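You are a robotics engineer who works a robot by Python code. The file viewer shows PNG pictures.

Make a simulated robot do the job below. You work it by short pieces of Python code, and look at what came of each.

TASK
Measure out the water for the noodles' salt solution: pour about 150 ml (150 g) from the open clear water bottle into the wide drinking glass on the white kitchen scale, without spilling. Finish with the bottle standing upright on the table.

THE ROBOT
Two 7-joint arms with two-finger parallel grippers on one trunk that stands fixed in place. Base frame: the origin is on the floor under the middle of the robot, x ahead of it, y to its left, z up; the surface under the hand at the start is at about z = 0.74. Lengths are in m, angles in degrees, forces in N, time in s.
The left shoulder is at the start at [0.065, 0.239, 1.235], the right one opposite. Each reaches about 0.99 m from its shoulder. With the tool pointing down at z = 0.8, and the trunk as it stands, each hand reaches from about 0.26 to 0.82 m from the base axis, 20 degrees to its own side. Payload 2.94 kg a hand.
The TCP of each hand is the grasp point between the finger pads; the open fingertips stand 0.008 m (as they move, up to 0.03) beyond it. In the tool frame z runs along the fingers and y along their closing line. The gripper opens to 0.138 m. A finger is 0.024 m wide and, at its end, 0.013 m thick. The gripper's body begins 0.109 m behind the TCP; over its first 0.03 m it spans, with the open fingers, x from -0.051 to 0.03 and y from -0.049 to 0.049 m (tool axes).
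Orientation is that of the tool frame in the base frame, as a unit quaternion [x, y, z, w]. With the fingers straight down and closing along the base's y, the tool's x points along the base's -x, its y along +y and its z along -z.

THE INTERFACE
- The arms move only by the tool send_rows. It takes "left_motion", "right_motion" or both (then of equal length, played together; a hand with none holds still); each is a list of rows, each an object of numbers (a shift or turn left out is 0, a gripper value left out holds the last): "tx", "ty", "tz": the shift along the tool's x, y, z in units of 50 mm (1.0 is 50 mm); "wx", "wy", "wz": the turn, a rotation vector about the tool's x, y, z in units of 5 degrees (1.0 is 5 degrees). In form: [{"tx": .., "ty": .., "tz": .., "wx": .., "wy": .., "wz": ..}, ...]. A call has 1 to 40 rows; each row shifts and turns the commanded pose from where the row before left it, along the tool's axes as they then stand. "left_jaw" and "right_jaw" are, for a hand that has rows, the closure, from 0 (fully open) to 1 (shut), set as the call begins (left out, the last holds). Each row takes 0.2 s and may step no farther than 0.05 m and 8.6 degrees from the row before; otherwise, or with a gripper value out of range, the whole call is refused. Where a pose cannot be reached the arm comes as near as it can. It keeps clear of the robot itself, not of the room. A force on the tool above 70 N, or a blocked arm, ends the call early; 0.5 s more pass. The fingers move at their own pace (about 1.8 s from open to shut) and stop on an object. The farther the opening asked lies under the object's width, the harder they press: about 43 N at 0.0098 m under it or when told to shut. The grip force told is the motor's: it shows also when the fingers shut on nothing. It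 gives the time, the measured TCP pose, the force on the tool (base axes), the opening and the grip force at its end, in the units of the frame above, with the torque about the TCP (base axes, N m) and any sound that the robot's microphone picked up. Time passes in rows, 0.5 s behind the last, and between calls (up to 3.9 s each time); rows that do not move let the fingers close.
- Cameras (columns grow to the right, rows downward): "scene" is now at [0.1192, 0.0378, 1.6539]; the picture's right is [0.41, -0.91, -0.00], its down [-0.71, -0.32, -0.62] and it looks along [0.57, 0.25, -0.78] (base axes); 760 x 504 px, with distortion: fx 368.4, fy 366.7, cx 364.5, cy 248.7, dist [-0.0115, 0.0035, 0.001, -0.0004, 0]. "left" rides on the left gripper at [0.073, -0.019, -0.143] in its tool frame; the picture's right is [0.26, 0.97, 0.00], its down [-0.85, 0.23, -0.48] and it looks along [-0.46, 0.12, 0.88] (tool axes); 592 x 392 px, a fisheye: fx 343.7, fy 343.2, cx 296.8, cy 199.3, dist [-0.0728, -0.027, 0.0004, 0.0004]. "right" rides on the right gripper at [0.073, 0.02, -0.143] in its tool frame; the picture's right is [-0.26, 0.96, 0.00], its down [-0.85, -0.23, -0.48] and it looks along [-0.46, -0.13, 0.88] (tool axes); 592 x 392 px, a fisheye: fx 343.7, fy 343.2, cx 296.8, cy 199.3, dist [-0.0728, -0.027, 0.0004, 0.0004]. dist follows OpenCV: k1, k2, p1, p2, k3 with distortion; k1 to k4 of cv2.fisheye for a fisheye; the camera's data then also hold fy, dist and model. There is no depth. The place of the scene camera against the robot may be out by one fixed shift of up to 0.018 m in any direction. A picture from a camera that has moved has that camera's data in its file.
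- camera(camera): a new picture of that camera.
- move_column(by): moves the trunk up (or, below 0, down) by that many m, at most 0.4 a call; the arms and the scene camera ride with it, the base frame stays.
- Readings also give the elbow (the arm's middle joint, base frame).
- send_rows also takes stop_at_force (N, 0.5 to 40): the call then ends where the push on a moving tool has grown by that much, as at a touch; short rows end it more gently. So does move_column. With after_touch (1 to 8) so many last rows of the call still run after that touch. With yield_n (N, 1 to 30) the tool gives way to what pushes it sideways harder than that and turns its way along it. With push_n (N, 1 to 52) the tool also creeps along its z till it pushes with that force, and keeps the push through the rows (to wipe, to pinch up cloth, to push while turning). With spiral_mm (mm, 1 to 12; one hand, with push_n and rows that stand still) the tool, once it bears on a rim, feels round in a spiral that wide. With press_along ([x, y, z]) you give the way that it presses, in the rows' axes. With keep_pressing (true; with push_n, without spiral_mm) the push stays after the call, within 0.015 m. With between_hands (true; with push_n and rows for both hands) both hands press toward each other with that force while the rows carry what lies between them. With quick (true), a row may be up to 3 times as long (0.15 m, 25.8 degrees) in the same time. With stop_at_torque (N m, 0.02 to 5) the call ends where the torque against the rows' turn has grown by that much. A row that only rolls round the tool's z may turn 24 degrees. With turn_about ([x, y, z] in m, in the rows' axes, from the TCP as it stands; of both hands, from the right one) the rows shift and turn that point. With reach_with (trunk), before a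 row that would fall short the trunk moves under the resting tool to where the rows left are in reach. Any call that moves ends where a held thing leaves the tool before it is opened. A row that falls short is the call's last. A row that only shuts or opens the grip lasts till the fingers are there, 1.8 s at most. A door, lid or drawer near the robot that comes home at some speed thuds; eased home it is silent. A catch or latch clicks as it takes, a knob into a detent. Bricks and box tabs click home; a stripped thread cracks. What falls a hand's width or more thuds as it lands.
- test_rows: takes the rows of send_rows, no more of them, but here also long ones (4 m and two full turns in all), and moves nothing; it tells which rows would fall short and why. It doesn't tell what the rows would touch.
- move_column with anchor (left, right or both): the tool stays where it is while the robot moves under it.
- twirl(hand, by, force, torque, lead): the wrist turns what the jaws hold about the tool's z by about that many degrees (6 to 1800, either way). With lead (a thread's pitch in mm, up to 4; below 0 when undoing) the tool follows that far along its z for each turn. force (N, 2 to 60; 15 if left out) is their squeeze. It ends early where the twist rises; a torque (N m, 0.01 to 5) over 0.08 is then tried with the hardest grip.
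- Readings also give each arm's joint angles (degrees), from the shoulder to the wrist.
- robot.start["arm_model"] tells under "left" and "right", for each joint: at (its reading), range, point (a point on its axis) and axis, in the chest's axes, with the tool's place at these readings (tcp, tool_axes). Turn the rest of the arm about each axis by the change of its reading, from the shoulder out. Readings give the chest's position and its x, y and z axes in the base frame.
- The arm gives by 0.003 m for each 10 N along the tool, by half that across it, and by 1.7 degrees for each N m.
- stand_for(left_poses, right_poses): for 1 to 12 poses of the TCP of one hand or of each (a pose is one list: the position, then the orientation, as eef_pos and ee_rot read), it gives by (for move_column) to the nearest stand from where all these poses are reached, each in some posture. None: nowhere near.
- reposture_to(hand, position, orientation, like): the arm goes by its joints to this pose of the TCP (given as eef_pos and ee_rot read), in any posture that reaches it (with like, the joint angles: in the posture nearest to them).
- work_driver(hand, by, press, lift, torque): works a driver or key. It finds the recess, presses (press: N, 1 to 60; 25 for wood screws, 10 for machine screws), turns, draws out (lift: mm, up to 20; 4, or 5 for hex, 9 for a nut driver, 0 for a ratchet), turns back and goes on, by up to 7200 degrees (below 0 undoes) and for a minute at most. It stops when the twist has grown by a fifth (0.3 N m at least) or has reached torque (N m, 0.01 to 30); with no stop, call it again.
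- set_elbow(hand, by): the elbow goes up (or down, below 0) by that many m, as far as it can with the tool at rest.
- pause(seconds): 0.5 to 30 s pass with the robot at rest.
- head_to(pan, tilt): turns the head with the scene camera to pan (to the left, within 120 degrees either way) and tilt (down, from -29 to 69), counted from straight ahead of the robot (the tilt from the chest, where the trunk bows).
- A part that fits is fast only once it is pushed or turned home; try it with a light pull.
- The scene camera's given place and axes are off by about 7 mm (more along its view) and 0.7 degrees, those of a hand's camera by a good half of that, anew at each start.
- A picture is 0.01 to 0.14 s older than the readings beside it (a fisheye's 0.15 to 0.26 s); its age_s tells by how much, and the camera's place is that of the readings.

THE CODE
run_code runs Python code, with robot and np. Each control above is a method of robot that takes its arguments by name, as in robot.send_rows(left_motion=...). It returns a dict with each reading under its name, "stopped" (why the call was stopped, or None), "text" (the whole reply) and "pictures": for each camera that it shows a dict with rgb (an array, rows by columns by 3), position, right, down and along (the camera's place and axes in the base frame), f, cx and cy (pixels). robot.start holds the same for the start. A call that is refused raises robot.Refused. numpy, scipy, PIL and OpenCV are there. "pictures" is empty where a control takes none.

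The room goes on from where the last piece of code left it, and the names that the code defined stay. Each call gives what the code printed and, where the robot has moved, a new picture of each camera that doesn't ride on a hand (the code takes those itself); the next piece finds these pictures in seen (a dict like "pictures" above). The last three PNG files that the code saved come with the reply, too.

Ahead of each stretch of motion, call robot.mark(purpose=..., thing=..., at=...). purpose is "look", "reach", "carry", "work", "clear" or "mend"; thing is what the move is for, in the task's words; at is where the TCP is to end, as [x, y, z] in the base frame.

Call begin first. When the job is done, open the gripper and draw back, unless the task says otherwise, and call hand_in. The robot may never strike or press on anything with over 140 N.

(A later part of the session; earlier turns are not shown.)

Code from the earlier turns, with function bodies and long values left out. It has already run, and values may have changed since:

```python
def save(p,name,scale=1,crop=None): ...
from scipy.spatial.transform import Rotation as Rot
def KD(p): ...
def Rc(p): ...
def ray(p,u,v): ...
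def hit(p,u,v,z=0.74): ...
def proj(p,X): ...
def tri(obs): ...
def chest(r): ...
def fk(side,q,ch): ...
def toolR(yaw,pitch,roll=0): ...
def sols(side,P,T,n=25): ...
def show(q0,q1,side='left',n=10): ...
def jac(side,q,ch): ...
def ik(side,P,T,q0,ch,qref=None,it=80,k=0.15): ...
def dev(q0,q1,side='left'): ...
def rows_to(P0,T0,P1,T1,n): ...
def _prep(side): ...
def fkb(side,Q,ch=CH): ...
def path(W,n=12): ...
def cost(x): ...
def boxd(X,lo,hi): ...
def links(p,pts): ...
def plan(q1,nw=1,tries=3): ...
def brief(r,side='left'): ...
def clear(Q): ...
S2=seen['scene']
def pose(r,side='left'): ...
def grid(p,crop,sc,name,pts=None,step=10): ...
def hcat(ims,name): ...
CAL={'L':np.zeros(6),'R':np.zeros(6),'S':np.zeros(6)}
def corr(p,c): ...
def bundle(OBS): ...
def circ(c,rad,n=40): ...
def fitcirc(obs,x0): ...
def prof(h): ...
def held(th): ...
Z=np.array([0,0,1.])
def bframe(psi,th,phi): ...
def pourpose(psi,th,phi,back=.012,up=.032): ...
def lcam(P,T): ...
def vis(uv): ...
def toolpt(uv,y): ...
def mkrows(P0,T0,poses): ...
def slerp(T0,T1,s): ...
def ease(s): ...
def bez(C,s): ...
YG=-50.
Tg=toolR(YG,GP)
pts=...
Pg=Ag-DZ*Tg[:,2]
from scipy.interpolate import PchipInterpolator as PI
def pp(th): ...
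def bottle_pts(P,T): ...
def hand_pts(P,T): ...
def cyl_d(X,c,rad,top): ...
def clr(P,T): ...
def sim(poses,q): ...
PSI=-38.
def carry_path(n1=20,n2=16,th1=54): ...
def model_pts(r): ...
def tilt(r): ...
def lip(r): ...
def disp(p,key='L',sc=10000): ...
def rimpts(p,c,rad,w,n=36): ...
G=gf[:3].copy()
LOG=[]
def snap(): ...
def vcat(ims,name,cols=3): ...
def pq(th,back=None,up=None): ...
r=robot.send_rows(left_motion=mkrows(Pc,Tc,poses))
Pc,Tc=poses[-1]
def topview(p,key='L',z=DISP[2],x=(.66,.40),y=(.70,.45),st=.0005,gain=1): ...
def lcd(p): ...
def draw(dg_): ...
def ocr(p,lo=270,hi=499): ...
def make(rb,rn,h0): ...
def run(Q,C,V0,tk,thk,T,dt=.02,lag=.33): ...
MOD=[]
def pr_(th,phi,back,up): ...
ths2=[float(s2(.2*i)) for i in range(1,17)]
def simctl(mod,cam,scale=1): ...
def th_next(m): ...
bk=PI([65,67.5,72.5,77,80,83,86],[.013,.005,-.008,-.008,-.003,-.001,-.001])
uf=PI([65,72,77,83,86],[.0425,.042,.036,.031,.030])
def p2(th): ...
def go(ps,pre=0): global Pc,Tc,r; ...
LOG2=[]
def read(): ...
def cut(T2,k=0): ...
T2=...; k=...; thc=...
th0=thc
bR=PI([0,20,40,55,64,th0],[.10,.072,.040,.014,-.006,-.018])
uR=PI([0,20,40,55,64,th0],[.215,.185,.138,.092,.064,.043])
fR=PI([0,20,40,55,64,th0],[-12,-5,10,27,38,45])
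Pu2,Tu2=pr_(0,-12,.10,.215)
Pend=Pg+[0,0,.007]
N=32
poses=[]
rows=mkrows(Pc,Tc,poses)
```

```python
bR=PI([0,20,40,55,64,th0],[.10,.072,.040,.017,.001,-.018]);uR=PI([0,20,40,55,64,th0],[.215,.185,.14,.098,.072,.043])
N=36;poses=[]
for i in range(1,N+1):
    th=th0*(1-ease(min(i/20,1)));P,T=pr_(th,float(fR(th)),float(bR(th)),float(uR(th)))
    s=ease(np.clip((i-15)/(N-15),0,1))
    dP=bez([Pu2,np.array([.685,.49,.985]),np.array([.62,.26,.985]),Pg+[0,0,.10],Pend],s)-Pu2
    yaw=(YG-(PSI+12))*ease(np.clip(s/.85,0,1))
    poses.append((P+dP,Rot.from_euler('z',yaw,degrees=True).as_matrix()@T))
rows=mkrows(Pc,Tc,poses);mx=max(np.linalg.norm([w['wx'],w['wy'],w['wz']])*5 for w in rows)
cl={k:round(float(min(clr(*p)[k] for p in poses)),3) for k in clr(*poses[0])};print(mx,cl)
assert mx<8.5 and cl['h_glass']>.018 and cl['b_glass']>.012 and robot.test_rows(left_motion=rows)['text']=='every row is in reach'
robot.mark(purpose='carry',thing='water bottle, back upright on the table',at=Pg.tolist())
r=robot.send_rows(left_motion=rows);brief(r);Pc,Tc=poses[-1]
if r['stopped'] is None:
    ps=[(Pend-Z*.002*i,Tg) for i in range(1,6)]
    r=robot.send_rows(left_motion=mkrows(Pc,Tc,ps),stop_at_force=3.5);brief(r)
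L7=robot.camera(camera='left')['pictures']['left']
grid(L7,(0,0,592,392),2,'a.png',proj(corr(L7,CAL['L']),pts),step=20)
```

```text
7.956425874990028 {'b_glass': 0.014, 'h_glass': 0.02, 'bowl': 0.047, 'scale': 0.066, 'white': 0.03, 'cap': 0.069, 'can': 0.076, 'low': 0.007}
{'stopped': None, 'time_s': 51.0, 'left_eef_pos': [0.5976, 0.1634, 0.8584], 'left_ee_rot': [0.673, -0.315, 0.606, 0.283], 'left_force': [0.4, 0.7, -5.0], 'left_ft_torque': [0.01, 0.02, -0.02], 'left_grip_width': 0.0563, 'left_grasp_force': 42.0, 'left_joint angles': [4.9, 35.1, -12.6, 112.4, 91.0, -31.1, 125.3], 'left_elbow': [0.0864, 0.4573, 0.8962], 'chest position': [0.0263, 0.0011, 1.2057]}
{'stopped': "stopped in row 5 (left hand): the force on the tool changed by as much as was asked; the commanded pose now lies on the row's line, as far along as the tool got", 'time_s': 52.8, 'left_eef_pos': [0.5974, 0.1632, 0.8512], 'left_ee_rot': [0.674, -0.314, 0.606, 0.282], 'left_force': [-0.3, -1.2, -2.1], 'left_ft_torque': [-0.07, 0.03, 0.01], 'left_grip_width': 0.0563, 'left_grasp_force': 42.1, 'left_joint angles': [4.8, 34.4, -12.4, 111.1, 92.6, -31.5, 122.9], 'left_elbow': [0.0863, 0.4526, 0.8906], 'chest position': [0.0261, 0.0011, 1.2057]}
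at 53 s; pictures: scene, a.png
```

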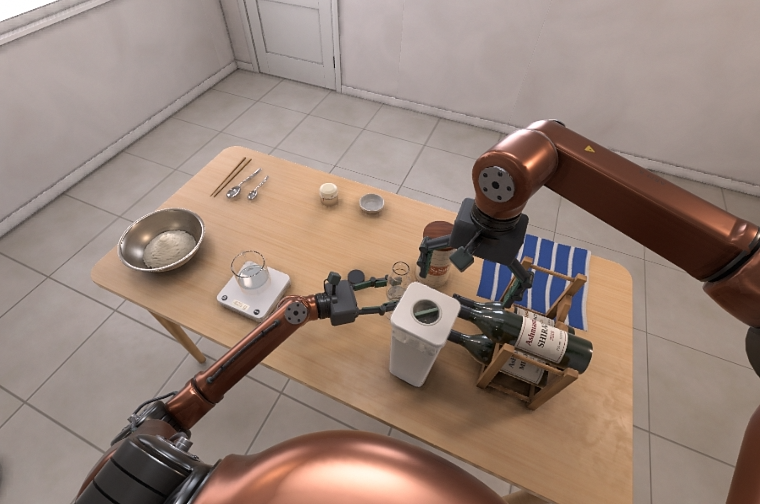

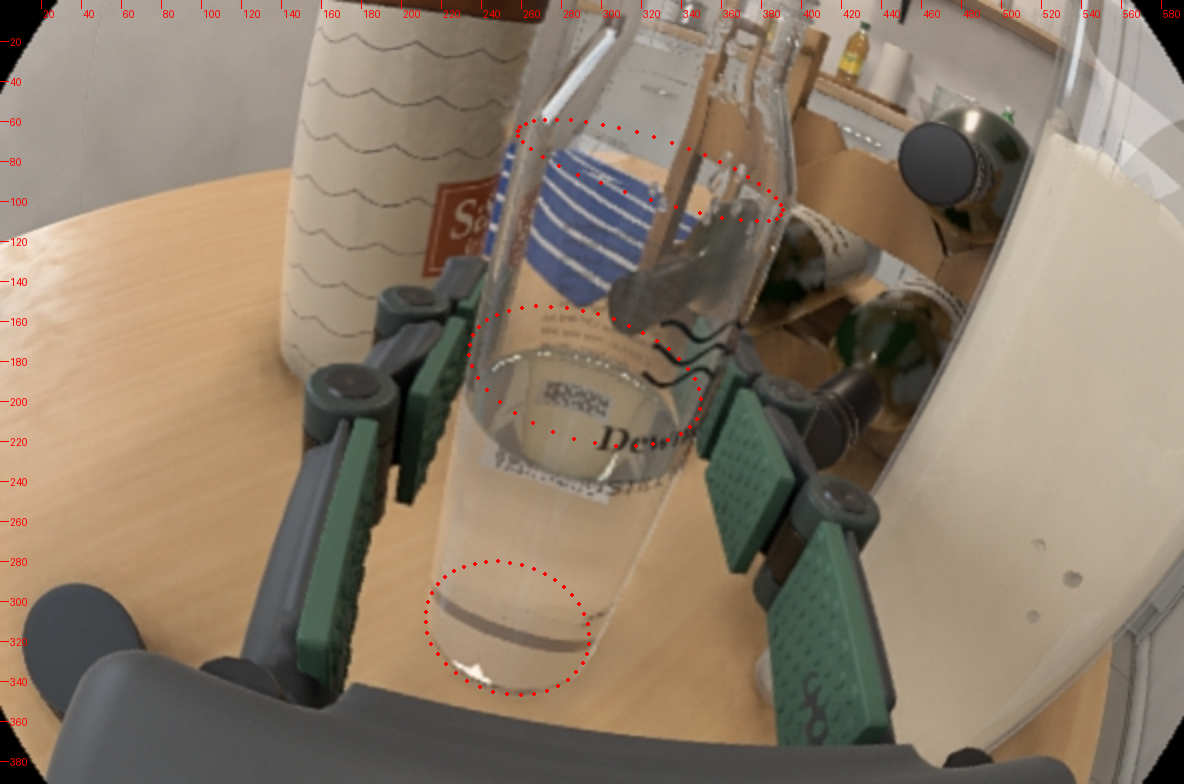

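```python
Pc,Tc=pose(r)[0],Tg
Pf=np.array([0.52,0.275,0.93]);Tf=toolR(-48,12)
robot.mark(purpose='clear',thing='water bottle',at=Pf.tolist())
Pb=Pc-.075*Tg[:,2]
ps=[(Pc,Tg)]*4+[(Pc+(Pb-Pc)*ease(i/6),Tg) for i in range(1,7)]
r=robot.send_rows(left_motion=mkrows(Pc,Tc,ps),left_jaw=0.39);brief(r);Pc,Tc=ps[-1]
if r['stopped'] is None:
    ps=[(bez([Pc,Pc-.04*Tg[:,2],Pf],ease(i/7)),slerp(Tc,Tf,ease(i/7))) for i in range(1,8)]
    r=robot.send_rows(left_motion=mkrows(Pc,Tc,ps),left_jaw=0.0);brief(r)
L8=robot.camera(camera='left')['pictures']['left'];save(L8,'a.png',2)
S8=robot.camera(camera='scene')['pictures']['scene']
hcat([grid(S2,(100,135,620,420),1,None,step=1000).resize((780,428)),grid(S8,(100,135,620,420),1,None,step=1000).resize((780,428))],'b.png')
```

```text
{'stopped': None, 'time_s': 55.7, 'left_eef_pos': [0.5509, 0.221, 0.8586], 'left_ee_rot': [0.673, -0.315, 0.606, 0.283], 'left_force': [-0.8, 0.6, 0.8], 'left_ft_torque': [0.0, -0.03, -0.03], 'left_grip_width': 0.084, 'left_grasp_force': 0.3, 'left_joint angles': [-3.7, 38.0, -3.9, 115.3, 102.4, -36.4, 116.5], 'left_elbow': [0.0328, 0.4785, 0.9065], 'chest position': [0.026, 0.0011, 1.2057]}
{'stopped': None, 'time_s': 57.5, 'left_eef_pos': [0.5191, 0.2768, 0.929], 'left_ee_rot': [0.71, -0.316, 0.575, 0.256], 'left_force': [0.3, -0.5, 0.2], 'left_ft_torque': [0.01, -0.02, 0.03], 'left_grip_width': 0.1379, 'left_grasp_force': 0.0, 'left_joint angles': [-10.3, 51.0, 3.5, 127.6, 97.1, -34.0, 135.4], 'left_elbow': [-0.0, 0.5405, 0.9743], 'chest position': [0.026, 0.0012, 1.2057]}
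at 58 s; pictures: scene, a.png, b.png
```

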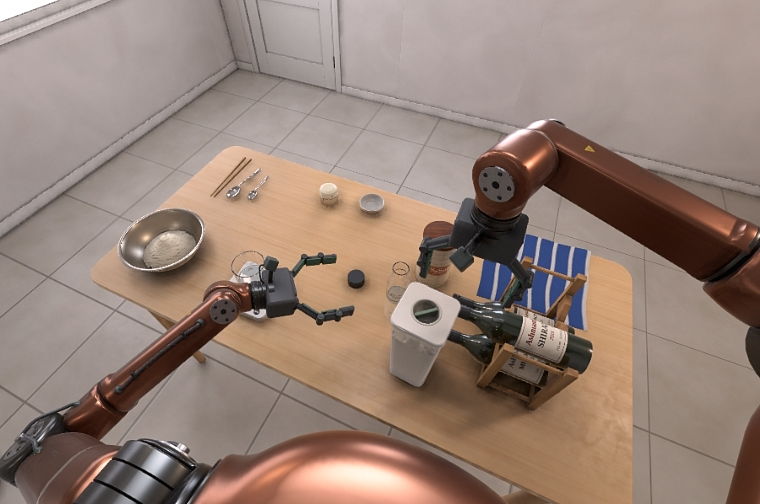

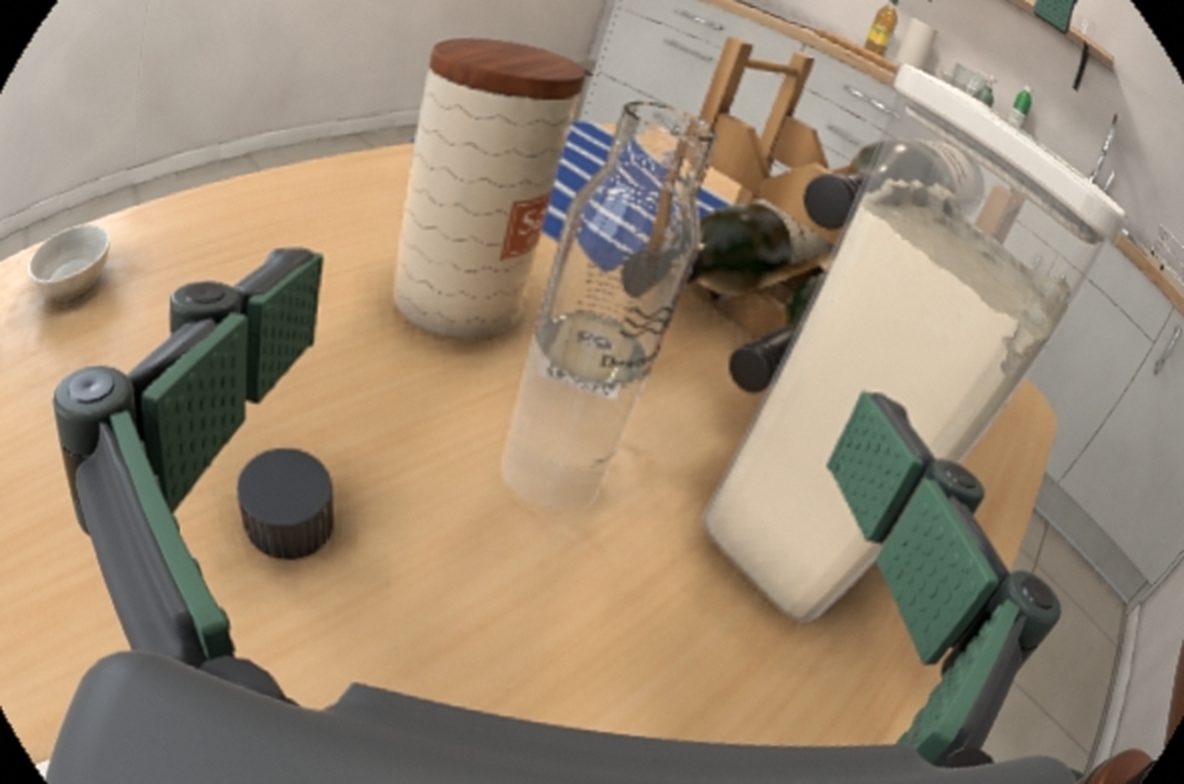

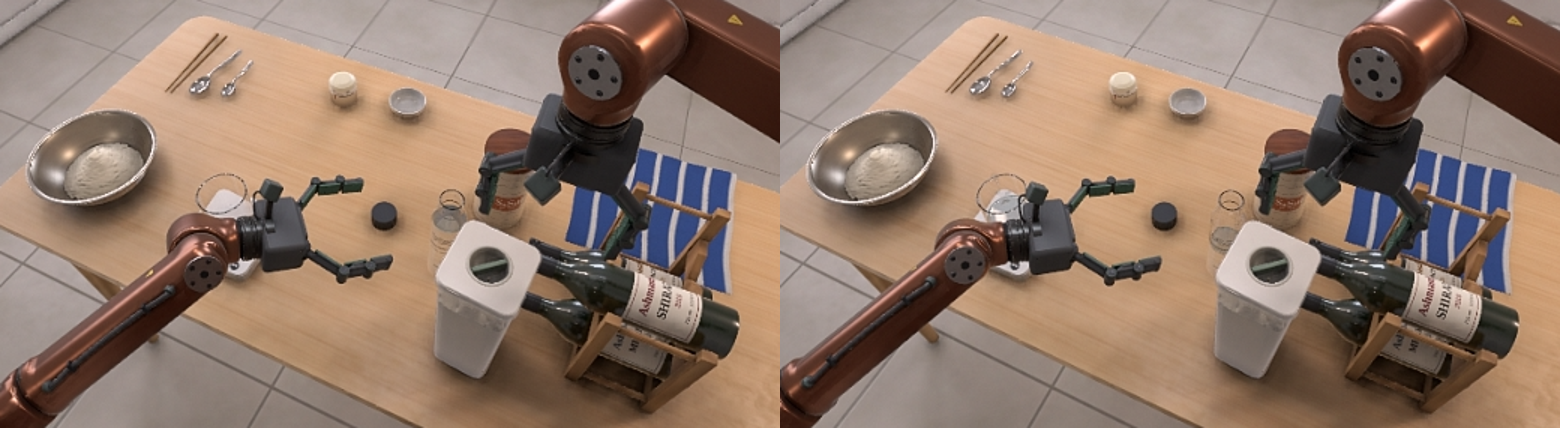

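Request:
hand_in()

```text
Handed in.
```

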